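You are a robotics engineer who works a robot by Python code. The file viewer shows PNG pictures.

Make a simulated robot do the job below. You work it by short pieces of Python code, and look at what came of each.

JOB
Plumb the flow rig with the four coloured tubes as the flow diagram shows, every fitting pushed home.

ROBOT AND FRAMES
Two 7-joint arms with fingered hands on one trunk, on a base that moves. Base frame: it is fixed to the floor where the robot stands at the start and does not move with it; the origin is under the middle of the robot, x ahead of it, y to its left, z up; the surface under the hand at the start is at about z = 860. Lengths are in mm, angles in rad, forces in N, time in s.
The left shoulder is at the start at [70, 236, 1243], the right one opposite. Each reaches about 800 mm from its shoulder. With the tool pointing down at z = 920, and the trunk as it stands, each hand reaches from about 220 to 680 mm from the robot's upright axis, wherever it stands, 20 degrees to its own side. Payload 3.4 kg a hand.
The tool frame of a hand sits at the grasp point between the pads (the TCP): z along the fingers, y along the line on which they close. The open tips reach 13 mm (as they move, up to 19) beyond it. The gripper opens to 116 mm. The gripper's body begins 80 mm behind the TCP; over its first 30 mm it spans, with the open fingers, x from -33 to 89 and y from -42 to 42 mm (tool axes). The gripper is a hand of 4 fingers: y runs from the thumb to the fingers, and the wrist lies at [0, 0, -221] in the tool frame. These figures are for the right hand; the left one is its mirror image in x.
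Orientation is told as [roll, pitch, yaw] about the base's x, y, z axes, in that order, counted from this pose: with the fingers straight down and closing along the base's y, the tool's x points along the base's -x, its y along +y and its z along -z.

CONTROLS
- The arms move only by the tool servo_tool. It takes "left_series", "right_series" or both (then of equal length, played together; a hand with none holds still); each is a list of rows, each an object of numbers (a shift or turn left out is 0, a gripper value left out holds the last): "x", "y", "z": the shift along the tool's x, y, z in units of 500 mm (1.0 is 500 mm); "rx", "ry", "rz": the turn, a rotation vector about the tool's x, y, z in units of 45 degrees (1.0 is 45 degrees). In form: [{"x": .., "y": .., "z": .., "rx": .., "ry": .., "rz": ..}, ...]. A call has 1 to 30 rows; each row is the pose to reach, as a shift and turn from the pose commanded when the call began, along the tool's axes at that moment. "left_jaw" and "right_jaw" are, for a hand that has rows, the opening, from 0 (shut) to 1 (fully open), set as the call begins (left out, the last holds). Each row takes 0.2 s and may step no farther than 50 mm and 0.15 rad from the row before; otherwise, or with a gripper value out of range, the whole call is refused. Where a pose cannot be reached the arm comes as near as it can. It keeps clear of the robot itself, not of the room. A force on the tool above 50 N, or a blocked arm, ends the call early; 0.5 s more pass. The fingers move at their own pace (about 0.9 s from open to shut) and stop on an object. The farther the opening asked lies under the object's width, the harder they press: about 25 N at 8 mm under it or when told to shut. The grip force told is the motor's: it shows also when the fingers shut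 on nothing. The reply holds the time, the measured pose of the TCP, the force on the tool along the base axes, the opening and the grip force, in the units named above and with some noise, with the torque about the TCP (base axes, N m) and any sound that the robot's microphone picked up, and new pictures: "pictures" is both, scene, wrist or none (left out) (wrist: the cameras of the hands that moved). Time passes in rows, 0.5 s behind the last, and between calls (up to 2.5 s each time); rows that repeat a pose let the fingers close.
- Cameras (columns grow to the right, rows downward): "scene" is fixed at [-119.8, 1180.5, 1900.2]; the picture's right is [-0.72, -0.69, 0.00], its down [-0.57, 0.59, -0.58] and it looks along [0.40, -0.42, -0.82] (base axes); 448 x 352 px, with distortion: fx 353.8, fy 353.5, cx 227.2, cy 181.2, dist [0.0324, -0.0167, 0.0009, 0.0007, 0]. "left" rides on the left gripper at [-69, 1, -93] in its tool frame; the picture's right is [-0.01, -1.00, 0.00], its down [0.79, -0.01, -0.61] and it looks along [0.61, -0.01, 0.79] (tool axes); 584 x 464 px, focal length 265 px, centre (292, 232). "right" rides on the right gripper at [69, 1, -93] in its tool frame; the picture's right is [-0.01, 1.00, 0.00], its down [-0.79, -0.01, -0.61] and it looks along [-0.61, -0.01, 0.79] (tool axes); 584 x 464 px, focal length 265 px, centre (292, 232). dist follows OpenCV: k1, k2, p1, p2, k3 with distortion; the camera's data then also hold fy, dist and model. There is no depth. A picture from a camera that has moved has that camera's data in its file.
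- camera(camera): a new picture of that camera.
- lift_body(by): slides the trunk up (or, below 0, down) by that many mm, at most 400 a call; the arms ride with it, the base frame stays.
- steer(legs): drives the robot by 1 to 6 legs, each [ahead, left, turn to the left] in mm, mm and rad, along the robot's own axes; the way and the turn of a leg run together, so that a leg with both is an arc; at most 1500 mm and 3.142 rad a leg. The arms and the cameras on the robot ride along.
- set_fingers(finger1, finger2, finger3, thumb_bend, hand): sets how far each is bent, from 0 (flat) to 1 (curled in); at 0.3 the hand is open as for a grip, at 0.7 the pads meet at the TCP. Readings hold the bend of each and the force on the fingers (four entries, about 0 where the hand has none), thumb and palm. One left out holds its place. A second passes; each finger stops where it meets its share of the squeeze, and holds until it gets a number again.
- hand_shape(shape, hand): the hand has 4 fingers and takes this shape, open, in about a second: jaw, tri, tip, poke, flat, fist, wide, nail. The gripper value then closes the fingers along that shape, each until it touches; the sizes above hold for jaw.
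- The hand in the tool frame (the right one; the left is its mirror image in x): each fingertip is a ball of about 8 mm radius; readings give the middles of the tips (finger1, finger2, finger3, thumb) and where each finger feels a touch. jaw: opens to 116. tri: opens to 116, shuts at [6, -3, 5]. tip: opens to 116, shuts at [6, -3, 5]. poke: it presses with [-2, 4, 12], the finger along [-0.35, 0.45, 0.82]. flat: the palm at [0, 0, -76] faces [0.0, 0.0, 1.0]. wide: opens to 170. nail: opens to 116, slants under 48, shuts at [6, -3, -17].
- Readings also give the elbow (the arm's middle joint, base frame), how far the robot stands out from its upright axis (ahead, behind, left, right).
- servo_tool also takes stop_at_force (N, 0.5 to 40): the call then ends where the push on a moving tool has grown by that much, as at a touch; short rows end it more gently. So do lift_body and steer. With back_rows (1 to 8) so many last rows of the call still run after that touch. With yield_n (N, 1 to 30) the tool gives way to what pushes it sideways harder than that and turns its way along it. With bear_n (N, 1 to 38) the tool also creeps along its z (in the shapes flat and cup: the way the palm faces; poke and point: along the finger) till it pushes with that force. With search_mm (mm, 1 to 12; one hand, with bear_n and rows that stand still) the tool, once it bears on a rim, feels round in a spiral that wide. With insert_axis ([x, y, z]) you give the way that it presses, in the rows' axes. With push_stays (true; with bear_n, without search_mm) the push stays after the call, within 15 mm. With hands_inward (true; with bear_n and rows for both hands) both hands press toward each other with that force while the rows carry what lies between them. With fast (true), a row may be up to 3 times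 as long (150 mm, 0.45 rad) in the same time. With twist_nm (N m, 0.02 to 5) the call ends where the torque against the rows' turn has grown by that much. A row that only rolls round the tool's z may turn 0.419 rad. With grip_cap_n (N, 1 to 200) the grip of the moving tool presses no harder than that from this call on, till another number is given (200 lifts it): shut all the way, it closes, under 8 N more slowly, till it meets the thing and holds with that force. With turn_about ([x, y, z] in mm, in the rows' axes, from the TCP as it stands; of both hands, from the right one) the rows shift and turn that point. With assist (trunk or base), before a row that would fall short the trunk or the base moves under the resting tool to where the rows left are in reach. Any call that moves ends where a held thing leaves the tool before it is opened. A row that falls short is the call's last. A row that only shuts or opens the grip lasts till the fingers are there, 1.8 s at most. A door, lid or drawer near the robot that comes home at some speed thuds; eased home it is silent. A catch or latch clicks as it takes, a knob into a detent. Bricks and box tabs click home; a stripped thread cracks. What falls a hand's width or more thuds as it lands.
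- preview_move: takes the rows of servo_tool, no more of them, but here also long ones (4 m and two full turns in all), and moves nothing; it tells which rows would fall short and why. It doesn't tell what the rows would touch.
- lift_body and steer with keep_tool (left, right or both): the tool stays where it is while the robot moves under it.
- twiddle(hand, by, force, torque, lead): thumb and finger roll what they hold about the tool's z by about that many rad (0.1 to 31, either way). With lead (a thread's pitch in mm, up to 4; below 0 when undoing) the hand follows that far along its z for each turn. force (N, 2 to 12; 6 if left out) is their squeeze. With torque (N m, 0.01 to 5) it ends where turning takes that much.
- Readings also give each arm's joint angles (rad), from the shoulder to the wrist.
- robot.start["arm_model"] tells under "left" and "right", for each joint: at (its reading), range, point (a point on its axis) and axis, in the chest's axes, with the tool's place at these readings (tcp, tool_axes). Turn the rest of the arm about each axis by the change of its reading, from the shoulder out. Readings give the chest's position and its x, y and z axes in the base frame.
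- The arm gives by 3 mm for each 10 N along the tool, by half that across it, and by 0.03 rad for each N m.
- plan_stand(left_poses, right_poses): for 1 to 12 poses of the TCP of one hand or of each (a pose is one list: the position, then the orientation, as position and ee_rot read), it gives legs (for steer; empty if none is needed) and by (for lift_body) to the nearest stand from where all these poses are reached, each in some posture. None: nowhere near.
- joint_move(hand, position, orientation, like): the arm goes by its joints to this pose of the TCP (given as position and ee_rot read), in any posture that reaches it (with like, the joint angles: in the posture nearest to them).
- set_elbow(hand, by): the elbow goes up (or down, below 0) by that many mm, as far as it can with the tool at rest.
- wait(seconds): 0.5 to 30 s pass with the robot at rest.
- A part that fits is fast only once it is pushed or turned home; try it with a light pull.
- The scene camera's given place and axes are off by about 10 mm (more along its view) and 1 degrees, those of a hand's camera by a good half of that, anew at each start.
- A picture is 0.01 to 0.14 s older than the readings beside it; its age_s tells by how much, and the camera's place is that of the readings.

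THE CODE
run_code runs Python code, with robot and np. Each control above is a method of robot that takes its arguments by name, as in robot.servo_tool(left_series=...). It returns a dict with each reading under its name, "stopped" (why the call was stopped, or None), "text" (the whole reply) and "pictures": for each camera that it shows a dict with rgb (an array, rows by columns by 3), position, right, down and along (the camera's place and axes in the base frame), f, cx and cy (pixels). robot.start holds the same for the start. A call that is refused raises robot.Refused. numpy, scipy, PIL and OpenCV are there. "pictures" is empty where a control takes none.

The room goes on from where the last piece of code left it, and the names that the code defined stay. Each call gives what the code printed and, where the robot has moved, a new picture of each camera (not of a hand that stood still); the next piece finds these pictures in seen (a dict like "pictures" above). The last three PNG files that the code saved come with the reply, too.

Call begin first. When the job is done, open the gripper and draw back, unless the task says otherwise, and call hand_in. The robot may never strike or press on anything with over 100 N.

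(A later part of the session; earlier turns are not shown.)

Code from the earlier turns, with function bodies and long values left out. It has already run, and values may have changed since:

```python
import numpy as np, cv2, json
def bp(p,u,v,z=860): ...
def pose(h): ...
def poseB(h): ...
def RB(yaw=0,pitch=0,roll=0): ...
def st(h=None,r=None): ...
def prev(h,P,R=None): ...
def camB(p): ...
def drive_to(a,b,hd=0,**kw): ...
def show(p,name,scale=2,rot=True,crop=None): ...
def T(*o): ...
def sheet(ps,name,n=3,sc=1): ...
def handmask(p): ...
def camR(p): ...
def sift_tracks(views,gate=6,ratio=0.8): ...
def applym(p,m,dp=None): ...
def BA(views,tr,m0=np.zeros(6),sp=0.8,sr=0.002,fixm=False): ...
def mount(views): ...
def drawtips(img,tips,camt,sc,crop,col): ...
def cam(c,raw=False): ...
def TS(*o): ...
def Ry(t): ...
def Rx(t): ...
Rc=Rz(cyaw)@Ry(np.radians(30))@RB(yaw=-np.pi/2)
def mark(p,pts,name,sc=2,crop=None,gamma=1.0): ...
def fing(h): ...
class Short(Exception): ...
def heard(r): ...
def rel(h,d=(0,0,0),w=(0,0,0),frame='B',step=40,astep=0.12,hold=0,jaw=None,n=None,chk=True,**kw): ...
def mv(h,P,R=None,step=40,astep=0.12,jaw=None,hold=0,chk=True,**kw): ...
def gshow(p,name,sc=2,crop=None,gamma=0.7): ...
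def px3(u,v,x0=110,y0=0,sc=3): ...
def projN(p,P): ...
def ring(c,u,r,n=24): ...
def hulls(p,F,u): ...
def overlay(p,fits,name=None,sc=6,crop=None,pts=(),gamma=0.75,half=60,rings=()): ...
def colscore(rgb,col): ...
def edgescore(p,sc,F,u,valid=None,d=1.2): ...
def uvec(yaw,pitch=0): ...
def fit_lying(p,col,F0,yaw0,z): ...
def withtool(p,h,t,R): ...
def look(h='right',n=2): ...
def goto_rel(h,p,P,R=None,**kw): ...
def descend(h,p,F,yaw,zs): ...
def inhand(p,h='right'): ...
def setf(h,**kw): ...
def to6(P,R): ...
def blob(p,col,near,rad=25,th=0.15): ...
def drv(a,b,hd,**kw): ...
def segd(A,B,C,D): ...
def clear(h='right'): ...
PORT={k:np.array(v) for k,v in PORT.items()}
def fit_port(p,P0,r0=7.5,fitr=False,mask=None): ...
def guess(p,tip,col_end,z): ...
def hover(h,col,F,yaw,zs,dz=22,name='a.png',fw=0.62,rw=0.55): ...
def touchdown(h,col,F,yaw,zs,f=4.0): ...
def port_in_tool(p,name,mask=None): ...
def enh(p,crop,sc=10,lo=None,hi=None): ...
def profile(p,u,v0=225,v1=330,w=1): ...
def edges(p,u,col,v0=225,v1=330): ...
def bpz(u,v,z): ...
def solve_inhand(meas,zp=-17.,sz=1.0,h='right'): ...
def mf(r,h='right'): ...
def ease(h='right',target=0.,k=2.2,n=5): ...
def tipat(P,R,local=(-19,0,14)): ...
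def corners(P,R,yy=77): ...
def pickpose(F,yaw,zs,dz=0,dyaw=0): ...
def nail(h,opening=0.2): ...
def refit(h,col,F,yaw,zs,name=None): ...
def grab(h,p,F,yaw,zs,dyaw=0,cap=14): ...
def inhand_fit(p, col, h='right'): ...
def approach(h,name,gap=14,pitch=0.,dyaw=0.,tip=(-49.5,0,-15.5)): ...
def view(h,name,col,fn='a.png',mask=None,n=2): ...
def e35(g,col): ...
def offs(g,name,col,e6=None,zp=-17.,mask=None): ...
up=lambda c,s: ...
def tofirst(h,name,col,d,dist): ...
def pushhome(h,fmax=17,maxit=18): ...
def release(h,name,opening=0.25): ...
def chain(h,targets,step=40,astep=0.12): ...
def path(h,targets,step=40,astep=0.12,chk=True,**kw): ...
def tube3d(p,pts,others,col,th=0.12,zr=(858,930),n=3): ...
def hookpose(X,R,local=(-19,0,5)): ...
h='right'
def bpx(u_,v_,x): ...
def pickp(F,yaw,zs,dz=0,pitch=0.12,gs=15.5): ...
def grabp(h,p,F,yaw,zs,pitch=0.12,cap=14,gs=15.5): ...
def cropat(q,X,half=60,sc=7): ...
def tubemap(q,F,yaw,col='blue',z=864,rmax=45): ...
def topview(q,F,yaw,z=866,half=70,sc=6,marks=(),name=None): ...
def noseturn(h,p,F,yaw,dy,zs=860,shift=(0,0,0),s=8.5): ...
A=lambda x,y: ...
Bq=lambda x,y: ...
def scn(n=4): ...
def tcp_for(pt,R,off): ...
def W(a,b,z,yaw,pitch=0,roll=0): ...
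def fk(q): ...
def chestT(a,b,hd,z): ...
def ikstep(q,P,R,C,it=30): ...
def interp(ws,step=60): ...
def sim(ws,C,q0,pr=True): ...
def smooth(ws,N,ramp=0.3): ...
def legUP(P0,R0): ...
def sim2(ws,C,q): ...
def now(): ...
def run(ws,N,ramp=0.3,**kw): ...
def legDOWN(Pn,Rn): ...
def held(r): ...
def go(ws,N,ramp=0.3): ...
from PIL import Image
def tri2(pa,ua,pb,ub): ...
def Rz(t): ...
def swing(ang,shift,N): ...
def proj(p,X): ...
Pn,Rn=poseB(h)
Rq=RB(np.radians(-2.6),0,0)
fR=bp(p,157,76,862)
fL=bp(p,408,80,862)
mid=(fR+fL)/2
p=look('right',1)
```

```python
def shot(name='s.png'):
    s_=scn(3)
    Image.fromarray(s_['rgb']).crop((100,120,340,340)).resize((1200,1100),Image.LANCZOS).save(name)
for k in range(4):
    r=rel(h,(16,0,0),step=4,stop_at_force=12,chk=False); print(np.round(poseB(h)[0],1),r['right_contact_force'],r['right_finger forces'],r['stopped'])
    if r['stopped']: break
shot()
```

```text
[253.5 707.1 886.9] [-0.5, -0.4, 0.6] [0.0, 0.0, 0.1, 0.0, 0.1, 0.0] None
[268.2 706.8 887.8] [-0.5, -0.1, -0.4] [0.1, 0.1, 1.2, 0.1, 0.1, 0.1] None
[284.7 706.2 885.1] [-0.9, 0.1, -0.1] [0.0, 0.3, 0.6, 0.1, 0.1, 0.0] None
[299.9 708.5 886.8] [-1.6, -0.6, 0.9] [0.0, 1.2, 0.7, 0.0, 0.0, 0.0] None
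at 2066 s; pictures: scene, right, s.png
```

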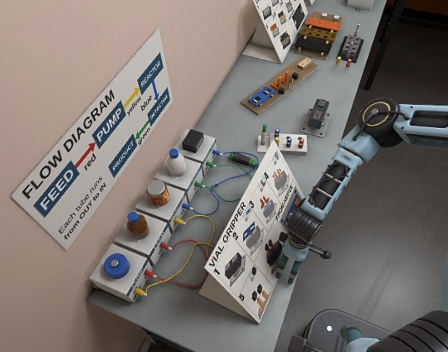

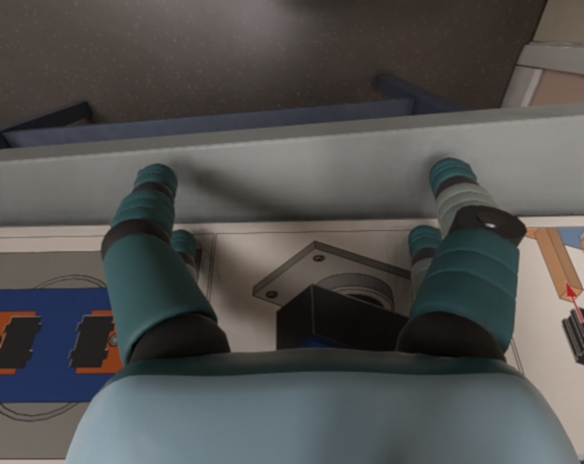

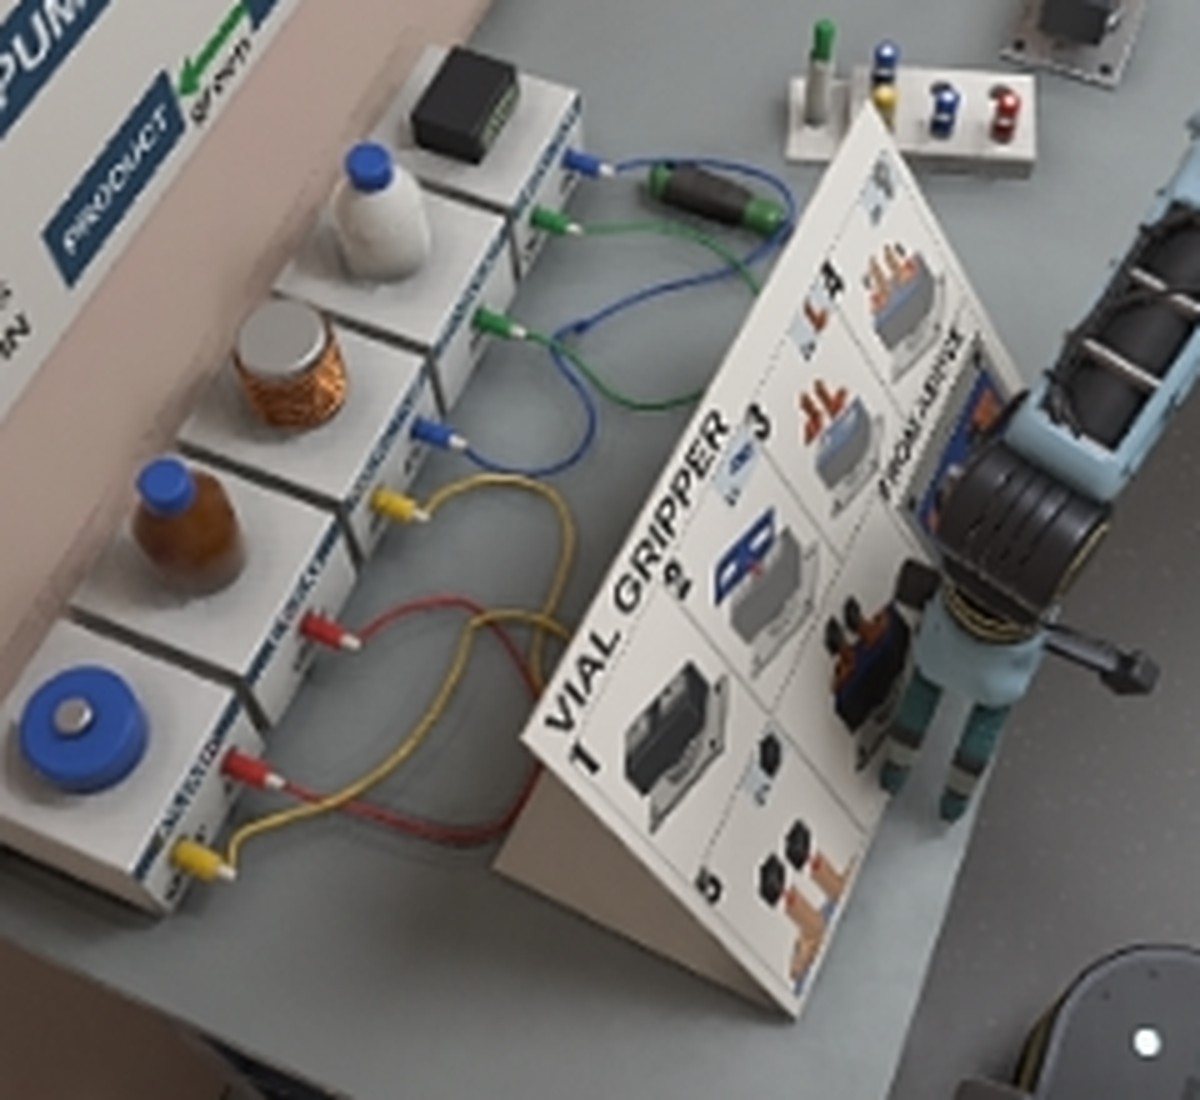

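```python
for k in range(3):
    Pn,_=poseB(h)
    r=rel(h,(13.5,706.5-Pn[1],886.5-Pn[2]),step=3.5,stop_at_force=8,chk=False,hold=1); print(np.round(poseB(h)[0],1),r['right_contact_force'],r['right_finger forces'],r['stopped'])
    if r['stopped']: break
shot()
```

```text
[314.2 705.4 886. ] [-1.4, -1.3, 2.4] [0.1, 1.8, 0.7, 0.1, 0.0, 0.0] None
[327.5 705.4 885.3] [-2.0, 0.6, -0.1] [0.1, 0.8, 0.6, 0.0, 0.0, 0.1] None
[342.  706.9 888. ] [-1.0, -1.1, 0.9] [0.0, 0.9, 0.4, 0.0, 0.0, 0.0] None
at 2070 s; pictures: scene, right, s.png
```

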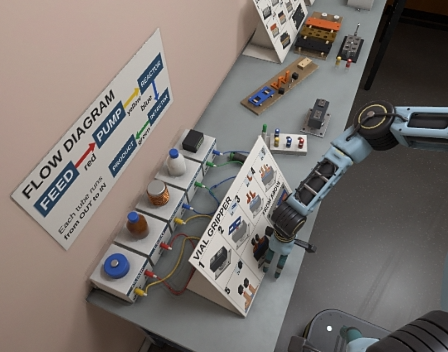

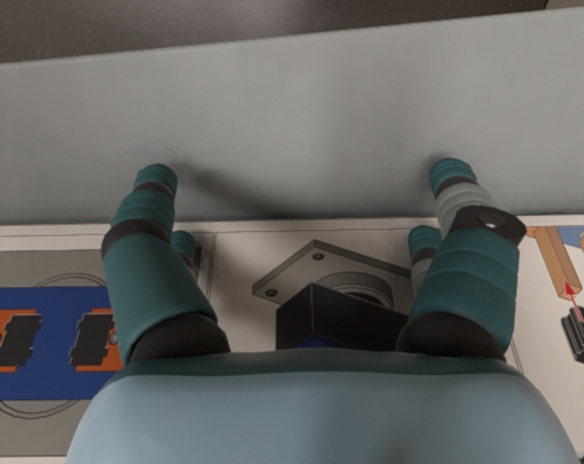

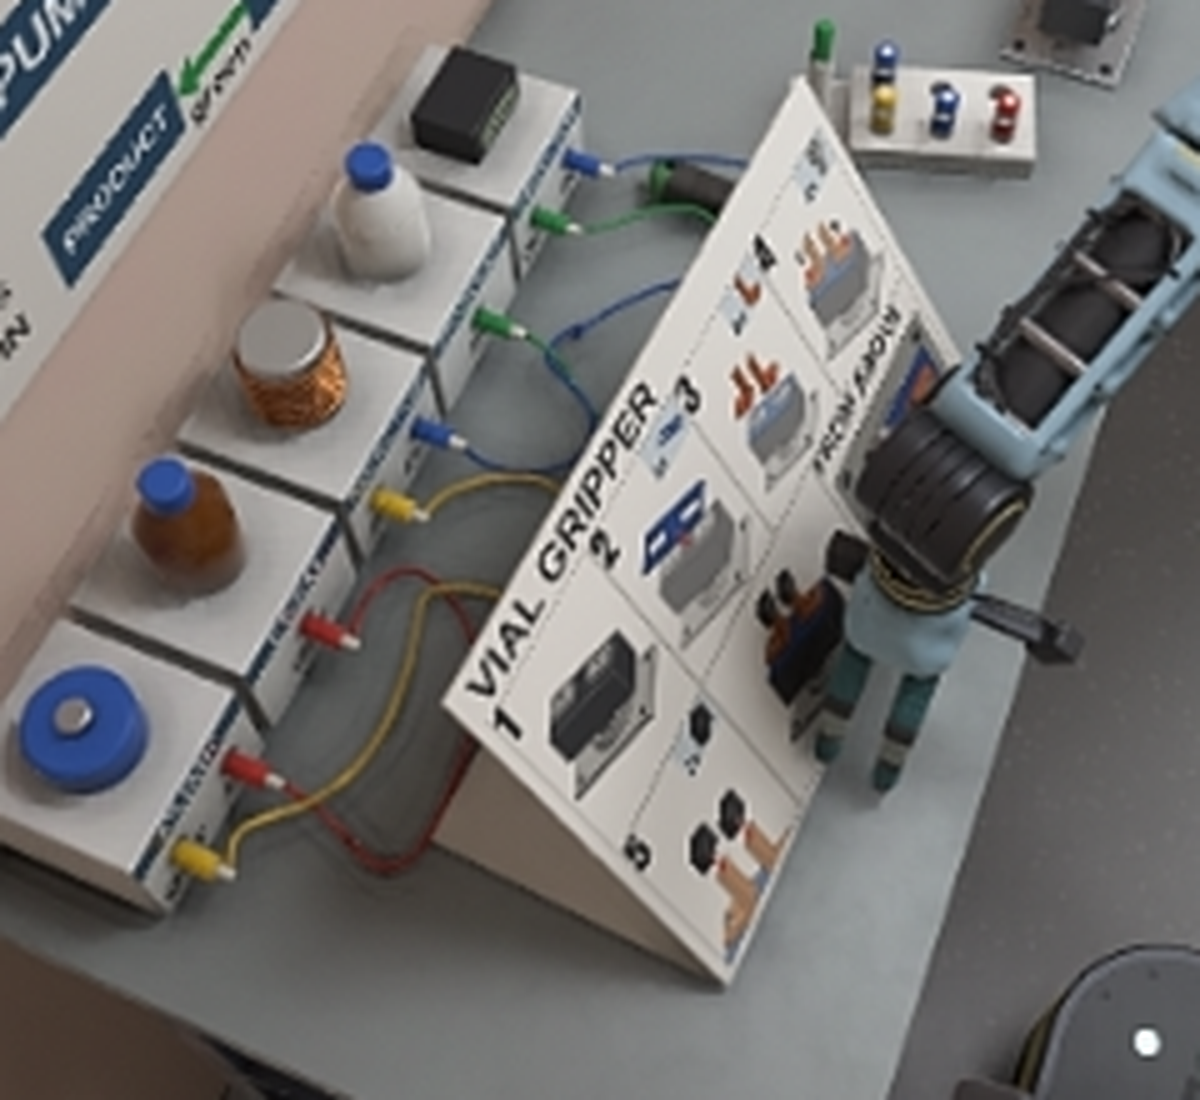

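```python
for k in range(3):
    Pn,_=poseB(h)
    r=rel(h,(11,706.5-Pn[1],886.5-Pn[2]),step=3,stop_at_force=8,chk=False,hold=1); print(np.round(poseB(h)[0],1),r['right_contact_force'],r['right_finger forces'],r['stopped'])
    if r['stopped']: break
rel(h,(-35,0,15),step=10)
mv(h,np.array([330,705,1220.]),Rq,step=35); st(h)
shot()
p=look('right',2); gshow(p,'r.png',sc=2)
```

```text
[351.  705.5 887.2] [-1.9, -0.3, 2.7] [0.1, 2.2, 1.0, 0.0, 0.0, 0.0] None
[363.1 707.8 886.1] [-2.8, 0.0, 2.7] [0.0, 2.0, 1.7, 0.1, 0.1, 0.0] None
[373.6 706.4 886.9] [-2.5, -0.6, 1.5] [0.0, 1.9, 1.4, 0.0, 0.0, 0.0] None
right B [ 331.9  705.6 1218.9] rpy [ 0.   0.  -2.5] F [0.8 0.4 0. ] w 116.0 g 0.1 elb [ 221.5  418.7 1421.9] q [1.609, 0.656, -1.531, 1.96, 1.621, -1.618, -0.218]
base [-80.1 799.3] 0.0 chest z 1414.4 t 2078.2 stopped None
at 2078 s; pictures: scene, right, s.png, r.png
```

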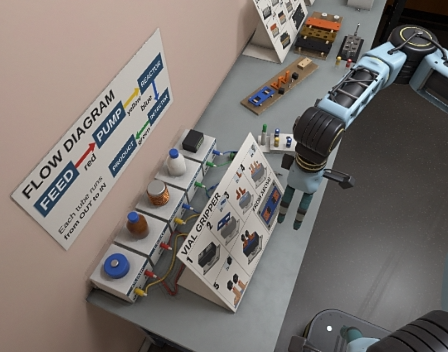

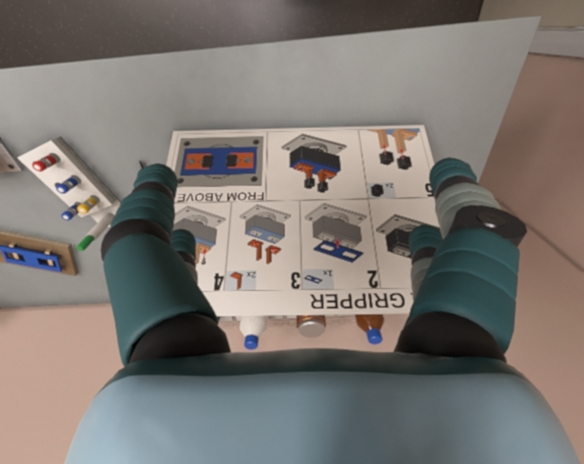

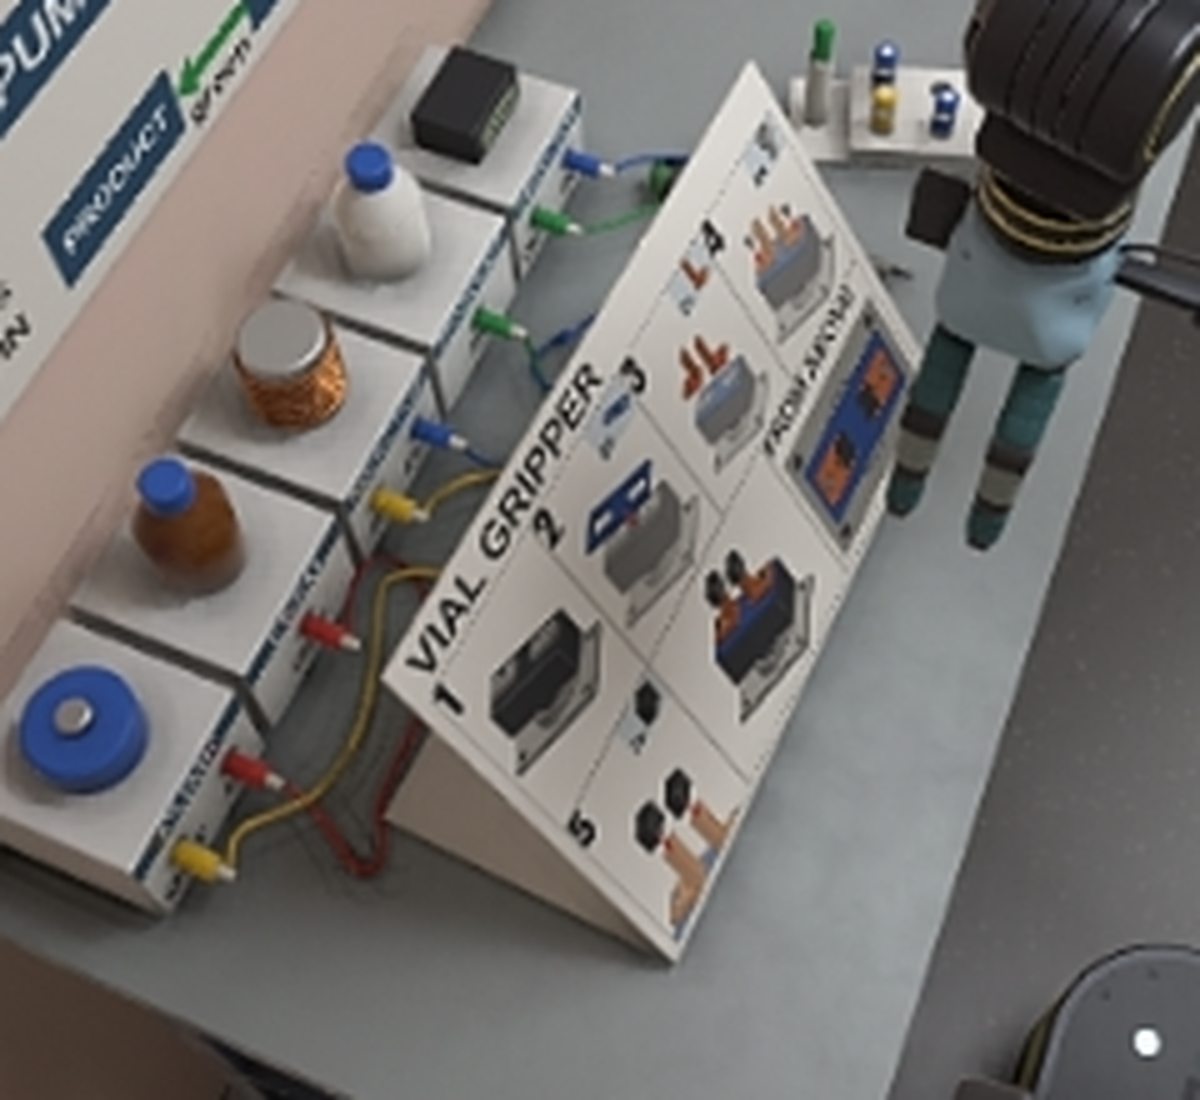

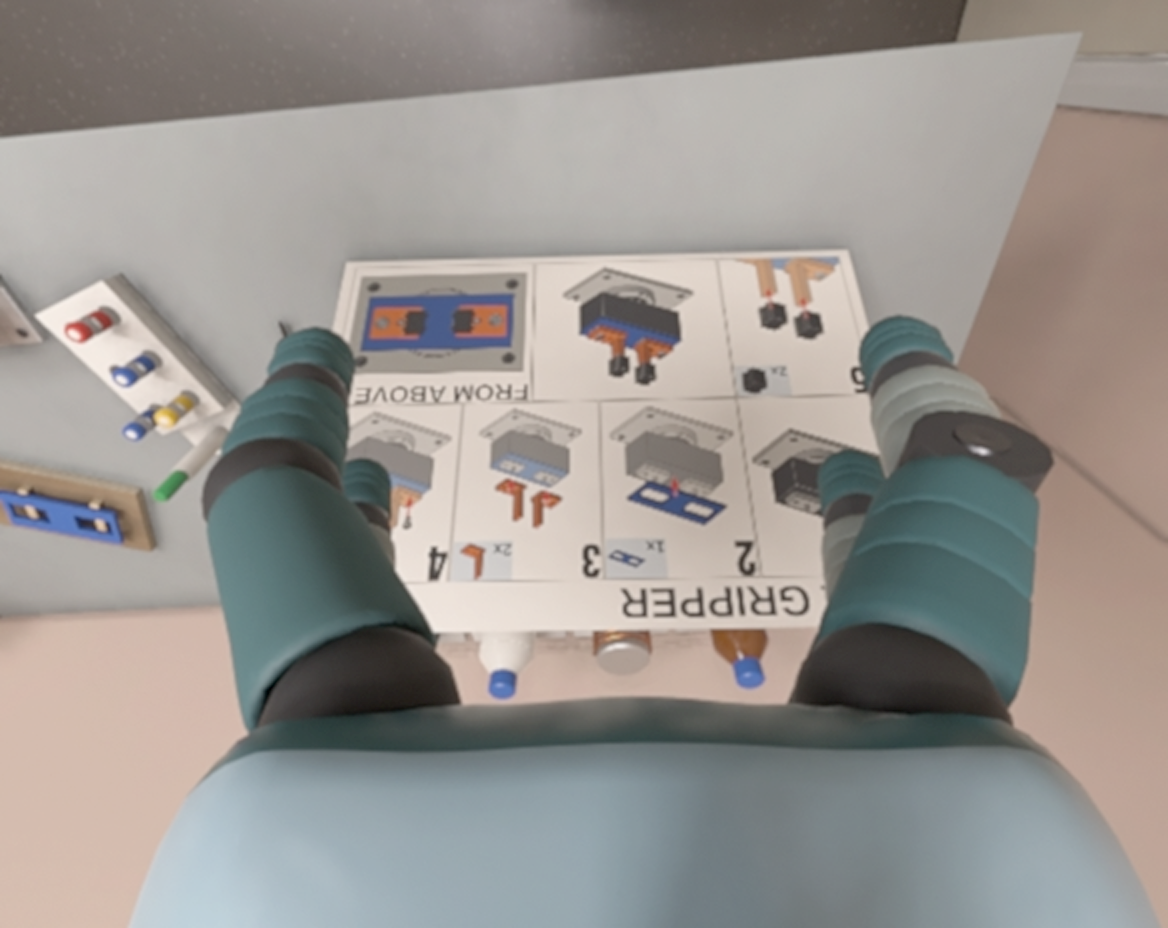

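```python
print('foot R',bp(p,173,131,862),'L',bp(p,424.5,125,862))
s0=robot.start['pictures']['scene']['rgb']; s1=scn(4)['rgb']
A=np.array(Image.fromarray(s0).crop((80,0,400,352)).resize((880,968),Image.LANCZOS)); B=np.array(Image.fromarray(s1).crop((80,0,400,352)).resize((880,968),Image.LANCZOS))
Image.fromarray(np.hstack([A,B])).save('cmp.png')
```

```text
foot R [382.3 495.3 862. ] L [400.5 919.3 862. ]
at 2078 s; pictures: cmp.png
```

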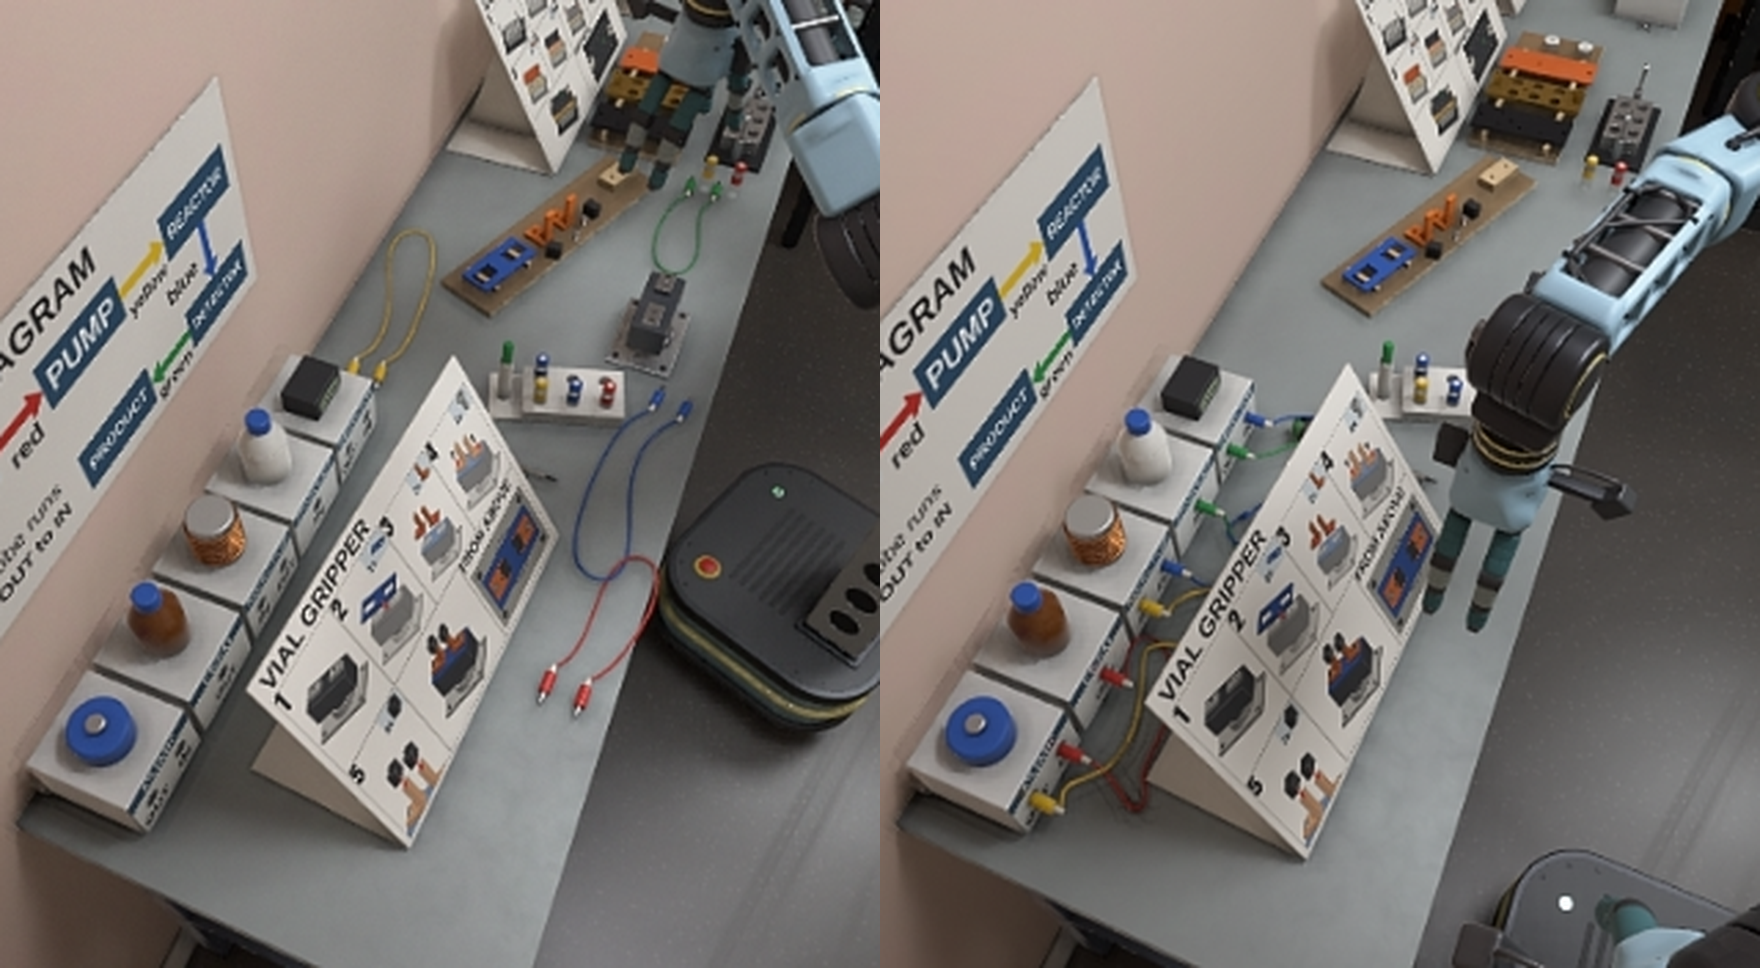

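```python
mv(h,np.array([400,705,1280.]),RB(np.radians(-30),0,0),step=30); st(h)
r=drv(105,765,0.0,stop_at_force=20); st(h)
tg=[W(610,700,1265,-85),W(615,830,1255,-90)]
chain(h,tg,step=40,astep=0.2)
path(h,tg[:1],step=30,astep=0.1); st(h)
p=look('right',2); pv1=p; gshow(p,'r.png',sc=2)
```

```text
right B [ 401.5  705.6 1278.6] rpy [ -0.3   0.1 -30. ] F [ 0.4 -0.7 -0.2] w 116.0 g 0.0 elb [ 237.7  451.4 1451.1] q [1.716, 0.527, -1.489, 1.606, 1.703, -1.724, 0.052]
base [-80.1 799.3] 0.0 chest z 1414.7 t 2079.5 stopped None
base [101.6 767.9] 0.0 None
right B [ 585.3  670.9 1279.8] rpy [ -0.2  -0.2 -29.9] F [-0.1 -0.4  1.8] w 116.0 g 0.0 elb [ 417.1  415.7 1450.8] q [1.717, 0.529, -1.491, 1.613, 1.702, -1.723, 0.054]
base [101.6 767.9] 0.0 chest z 1415.1 t 2083.7 stopped None
9 every row is in reach
right B [ 610.2  701.  1265.7] rpy [  0.1  -0.2 -85.1] F [-0.6 -0.6 -0.3] w 116.0 g 0.2 elb [ 430.6  452.  1454.1] q [1.716, 0.394, -1.538, 1.443, 1.688, -1.676, 0.977]
base [101.4 767.9] 0.0 chest z 1413.6 t 2086.1 stopped None
at 2086 s; pictures: scene, right, left, r.png
```

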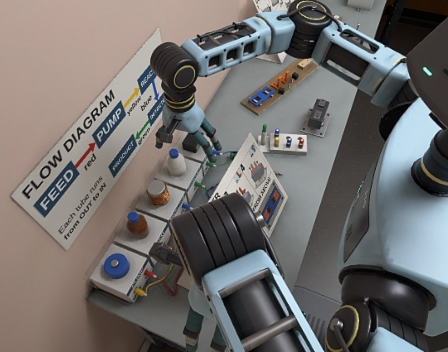

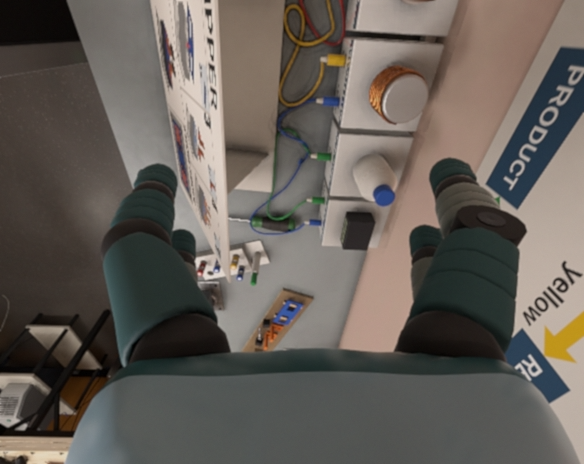

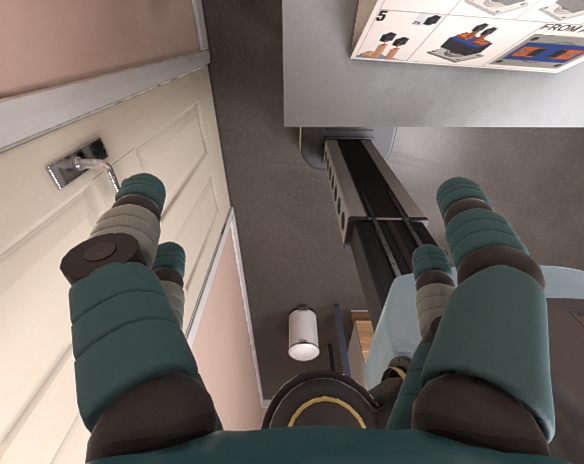

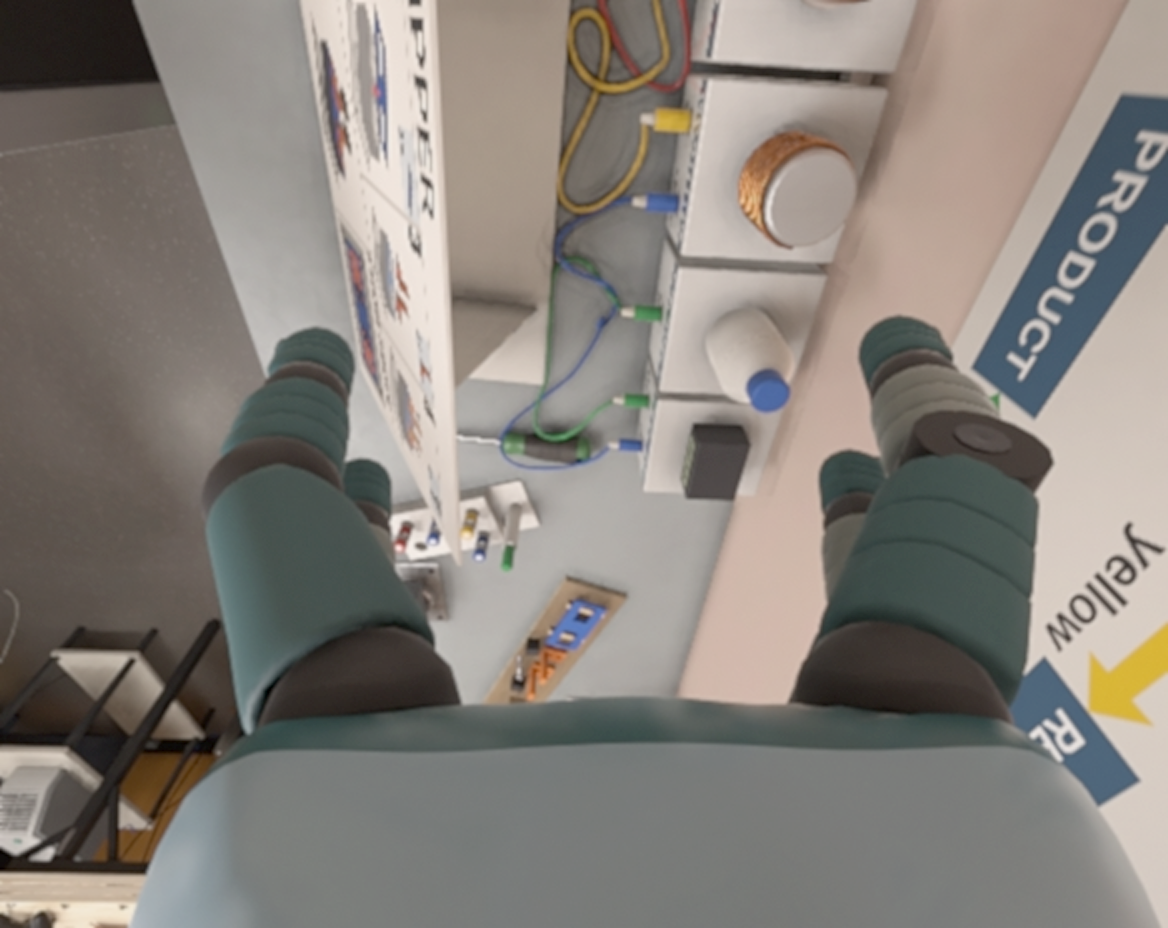

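```python
tg=[W(622,800,1240,-90,0.2),W(625,905,1225,-90,0.4)]
chain(h,tg,step=40,astep=0.2)
path(h,tg,step=25,astep=0.1,stop_at_force=None) if False else path(h,tg,step=25,astep=0.1)
st(h)
p=look('right',3); pv2=p; gshow(p,'r.png',sc=2)
Image.fromarray(enh(p,(230,0,430,350),3)).save('a.png')
```

```text
6 every row is in reach
right B [ 623.1  905.6 1225. ] rpy [ -0.2  23.1 -90.1] F [ 0.4 -0.5 -0.1] w 116.0 g 0.0 elb [ 446.6  571.8 1407.9] q [1.538, -0.04, -1.461, 1.004, 1.691, -1.299, 1.023]
base [101.4 767.9] 0.0 chest z 1414.5 t 2088.9 stopped None
at 2089 s; pictures: scene, right, r.png, a.png
```

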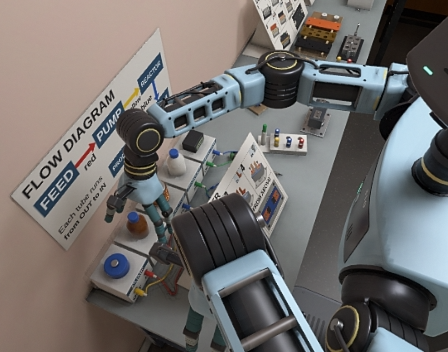

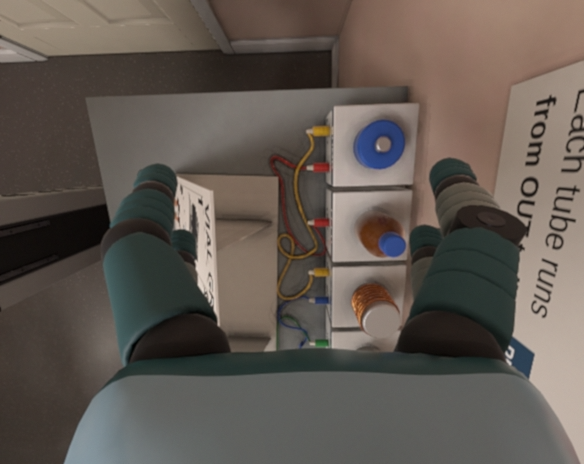

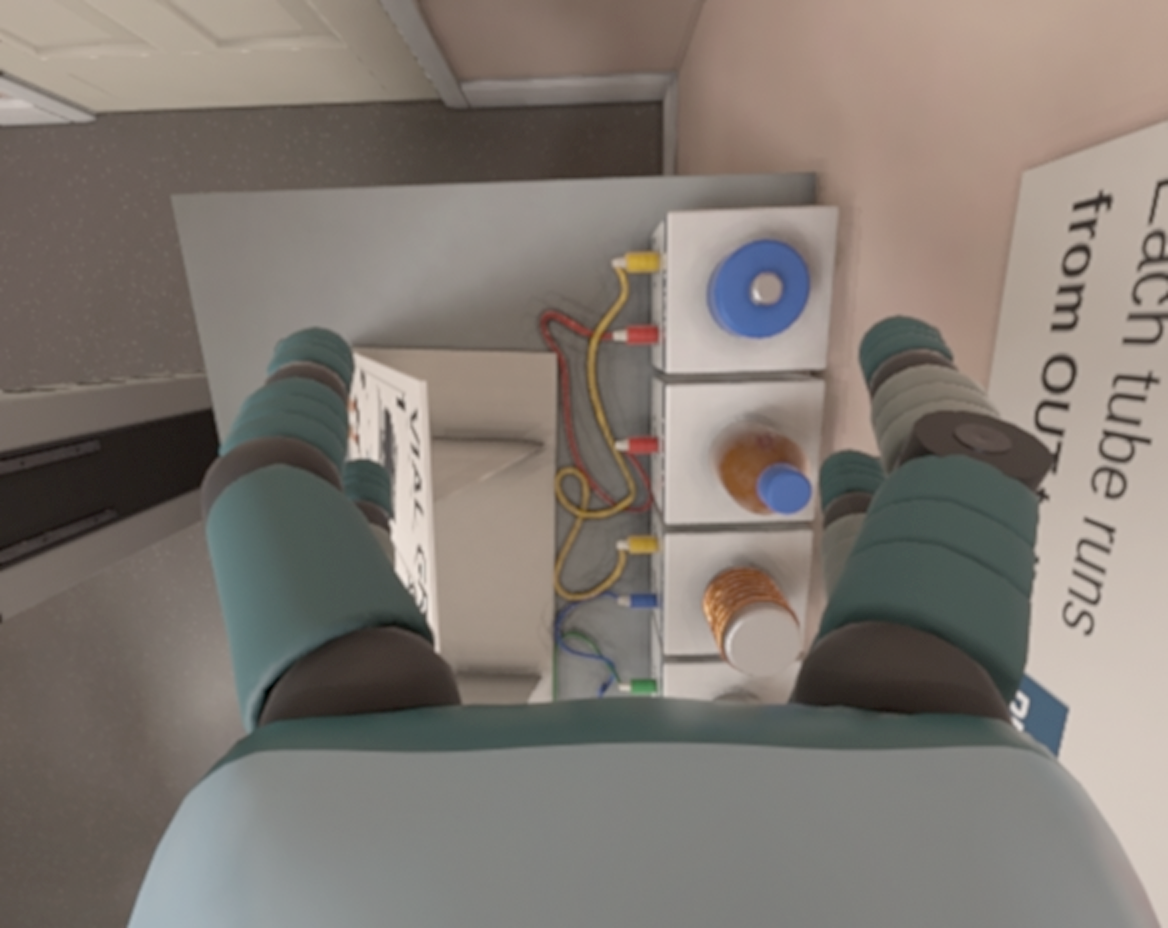

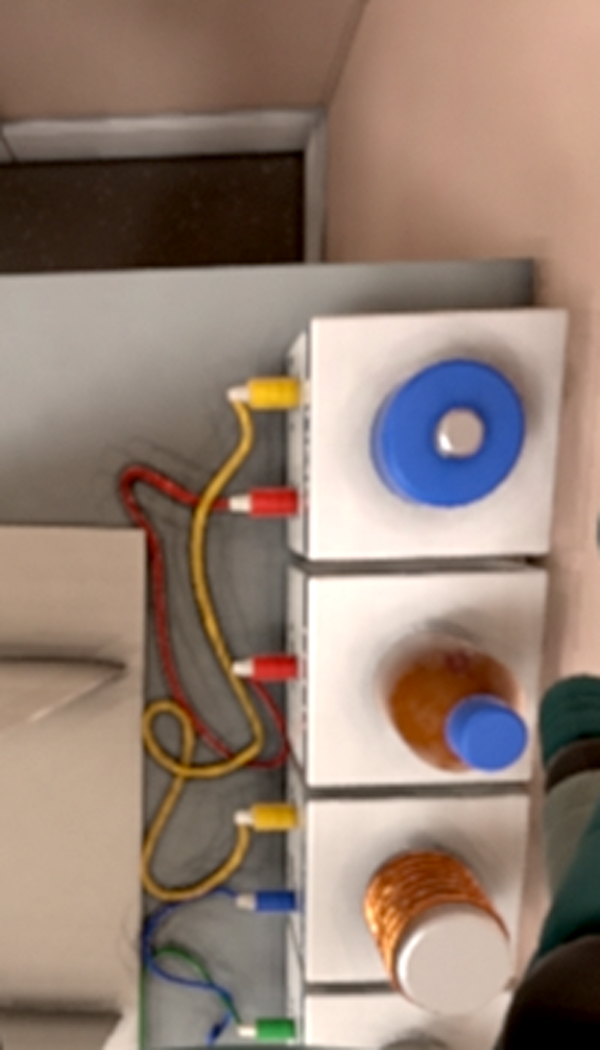

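```python
for nm_,pp,px in (('pout',pv2,(306.5,131.5)),('pin',pv2,(306.5,167.8)),('feed',pv2,(307.5,222.7)),('rin',pv2,(308.5,272.5)),('rout',pv2,(309,300.5)),('prod',pv2,(310,343.3)),('detout',pv1,(306.5,200.7)),('detin',pv1,(304,223))):
    X=bp(pp,*px,904); print(nm_,'stands out %.0f'%(PORT[nm_][0]-X[0]),'side %.0f'%(X[1]-PORT[nm_][1]))
print('plate back corners',bp(pv2,278,176.5,862),bp(pv1,272,192,862))
print('screwdriver handle end',bp(pv1,295,224,875))
path(h,[W(600,760,1280,-85,0.1),W(480,600,1290,-80,0)],step=30,astep=0.1); st(h)
r=drv(-60,560,0.0,stop_at_force=20); st(h)
mv(h,np.array([400,180,1200.]),RB(np.radians(-75),0,0),step=30); st(h)
p=look('right',3); gshow(p,'r.png',sc=2)
```

```text
pout stands out 38 side 2
pin stands out 39 side 2
feed stands out 39 side 2
rin stands out 39 side 2
rout stands out 39 side 1
prod stands out 38 side 2
detout stands out 35 side -2
detin stands out 36 side -2
plate back corners [589.5 911.8 862. ] [575.  491.9 862. ]
screwdriver handle end [629.6 419.2 875. ]
right B [ 480.9  598.  1289.7] rpy [  0.1   0.1 -79.8] F [-0.2 -1.3  0.1] w 116.0 g 0.1 elb [ 353.3  326.1 1453.6] q [1.737, 0.942, -1.428, 2.145, 1.803, -1.744, 1.056]
base [101.4 767.9] 0.0 chest z 1416.0 t 2092.2 stopped None
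base [-57.1 554.7] 0.3 None
right B [ 318.7  388.6 1289.5] rpy [  0.    0.1 -80. ] F [-0.4  0.6 -0.4] w 116.0 g 0.1 elb [ 190.4  113.9 1451.3] q [1.737, 0.941, -1.428, 2.145, 1.806, -1.747, 1.059]
base [-57.1 554.7] 0.005 chest z 1415.7 t 2097.9 stopped None
right B [ 401.5  179.5 1199.2] rpy [ -0.   -0.2 -75.2] F [-0.3  0.4  0.7] w 116.0 g 0.0 elb [ 115.1   64.9 1415.8] q [1.503, 1.279, -1.494, 1.758, 1.55, -1.588, 0.218]
base [-57.  554.9] 0.005 chest z 1420.2 t 2101.1 stopped None
at 2101 s; pictures: scene, right, left, r.png
```

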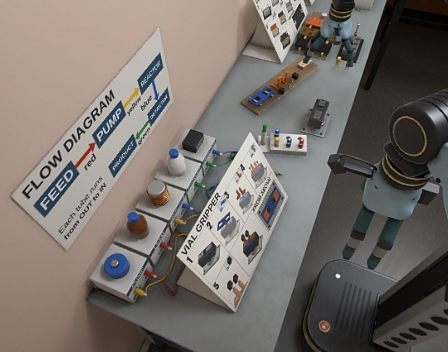

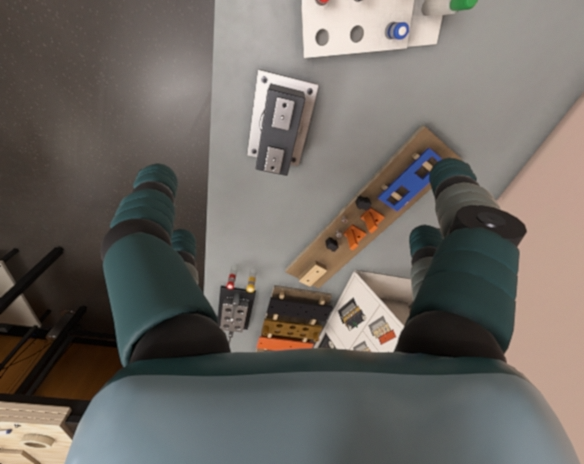

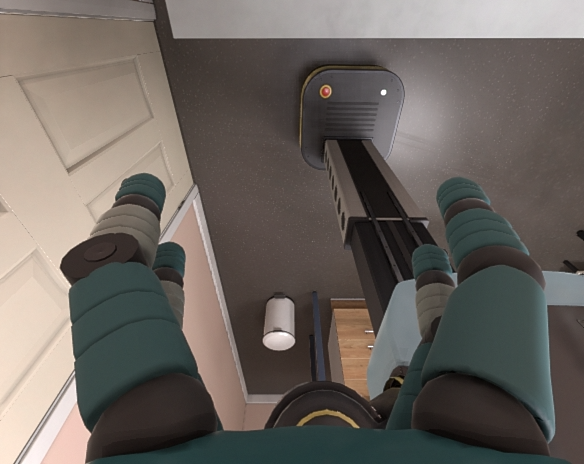

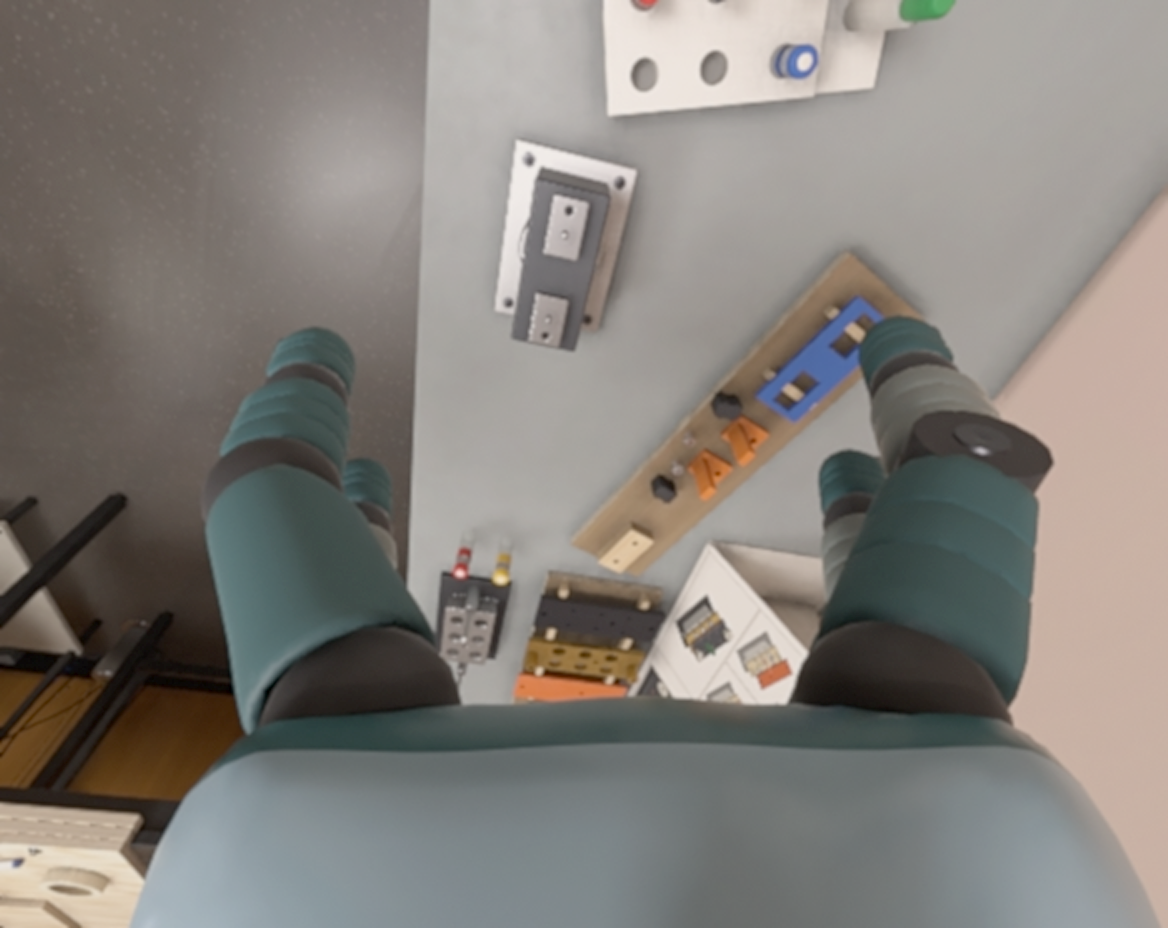

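```python
mv(h,np.array([300,130,1250.]),RB(np.radians(-60),0,0),step=30)
r=drv(-150,555,0.0,stop_at_force=20); st(h); st('left')
r=robot.wait(seconds=3)
s1=scn(4)['rgb']
B=np.array(Image.fromarray(s1).crop((80,0,400,352)).resize((880,968),Image.LANCZOS))
Image.fromarray(np.hstack([A,B])).save('cmp.png')
```

```text
base [-155.2  558.2] -0.4 None
right B [ 204.5  127.9 1249.2] rpy [  0.1   0.5 -60.5] F [ 0.1 -0.9  0.9] w 116.0 g 0.1 elb [ -90.1   45.4 1426.9] q [1.546, 1.682, -1.386, 2.047, 1.655, -1.714, -0.148]
base [-155.2  558.2] -0.007 chest z 1421.6 t 2105.3 stopped None
left B [ 118.9  813.1 1391.7] rpy [ 0.1  0.2 -0.3] F [-0.1 -0.4 -0.1] w 115.9 g 0.1 elb [-123.7 1002.7 1596.2] q [0.398, 2.239, 0.25, 2.354, -0.651, 1.56, -0.846]
base [-155.2  558.2] -0.007 chest z 1421.6 t 2105.3 stopped None
at 2108 s; pictures: scene, right, left, cmp.png
```

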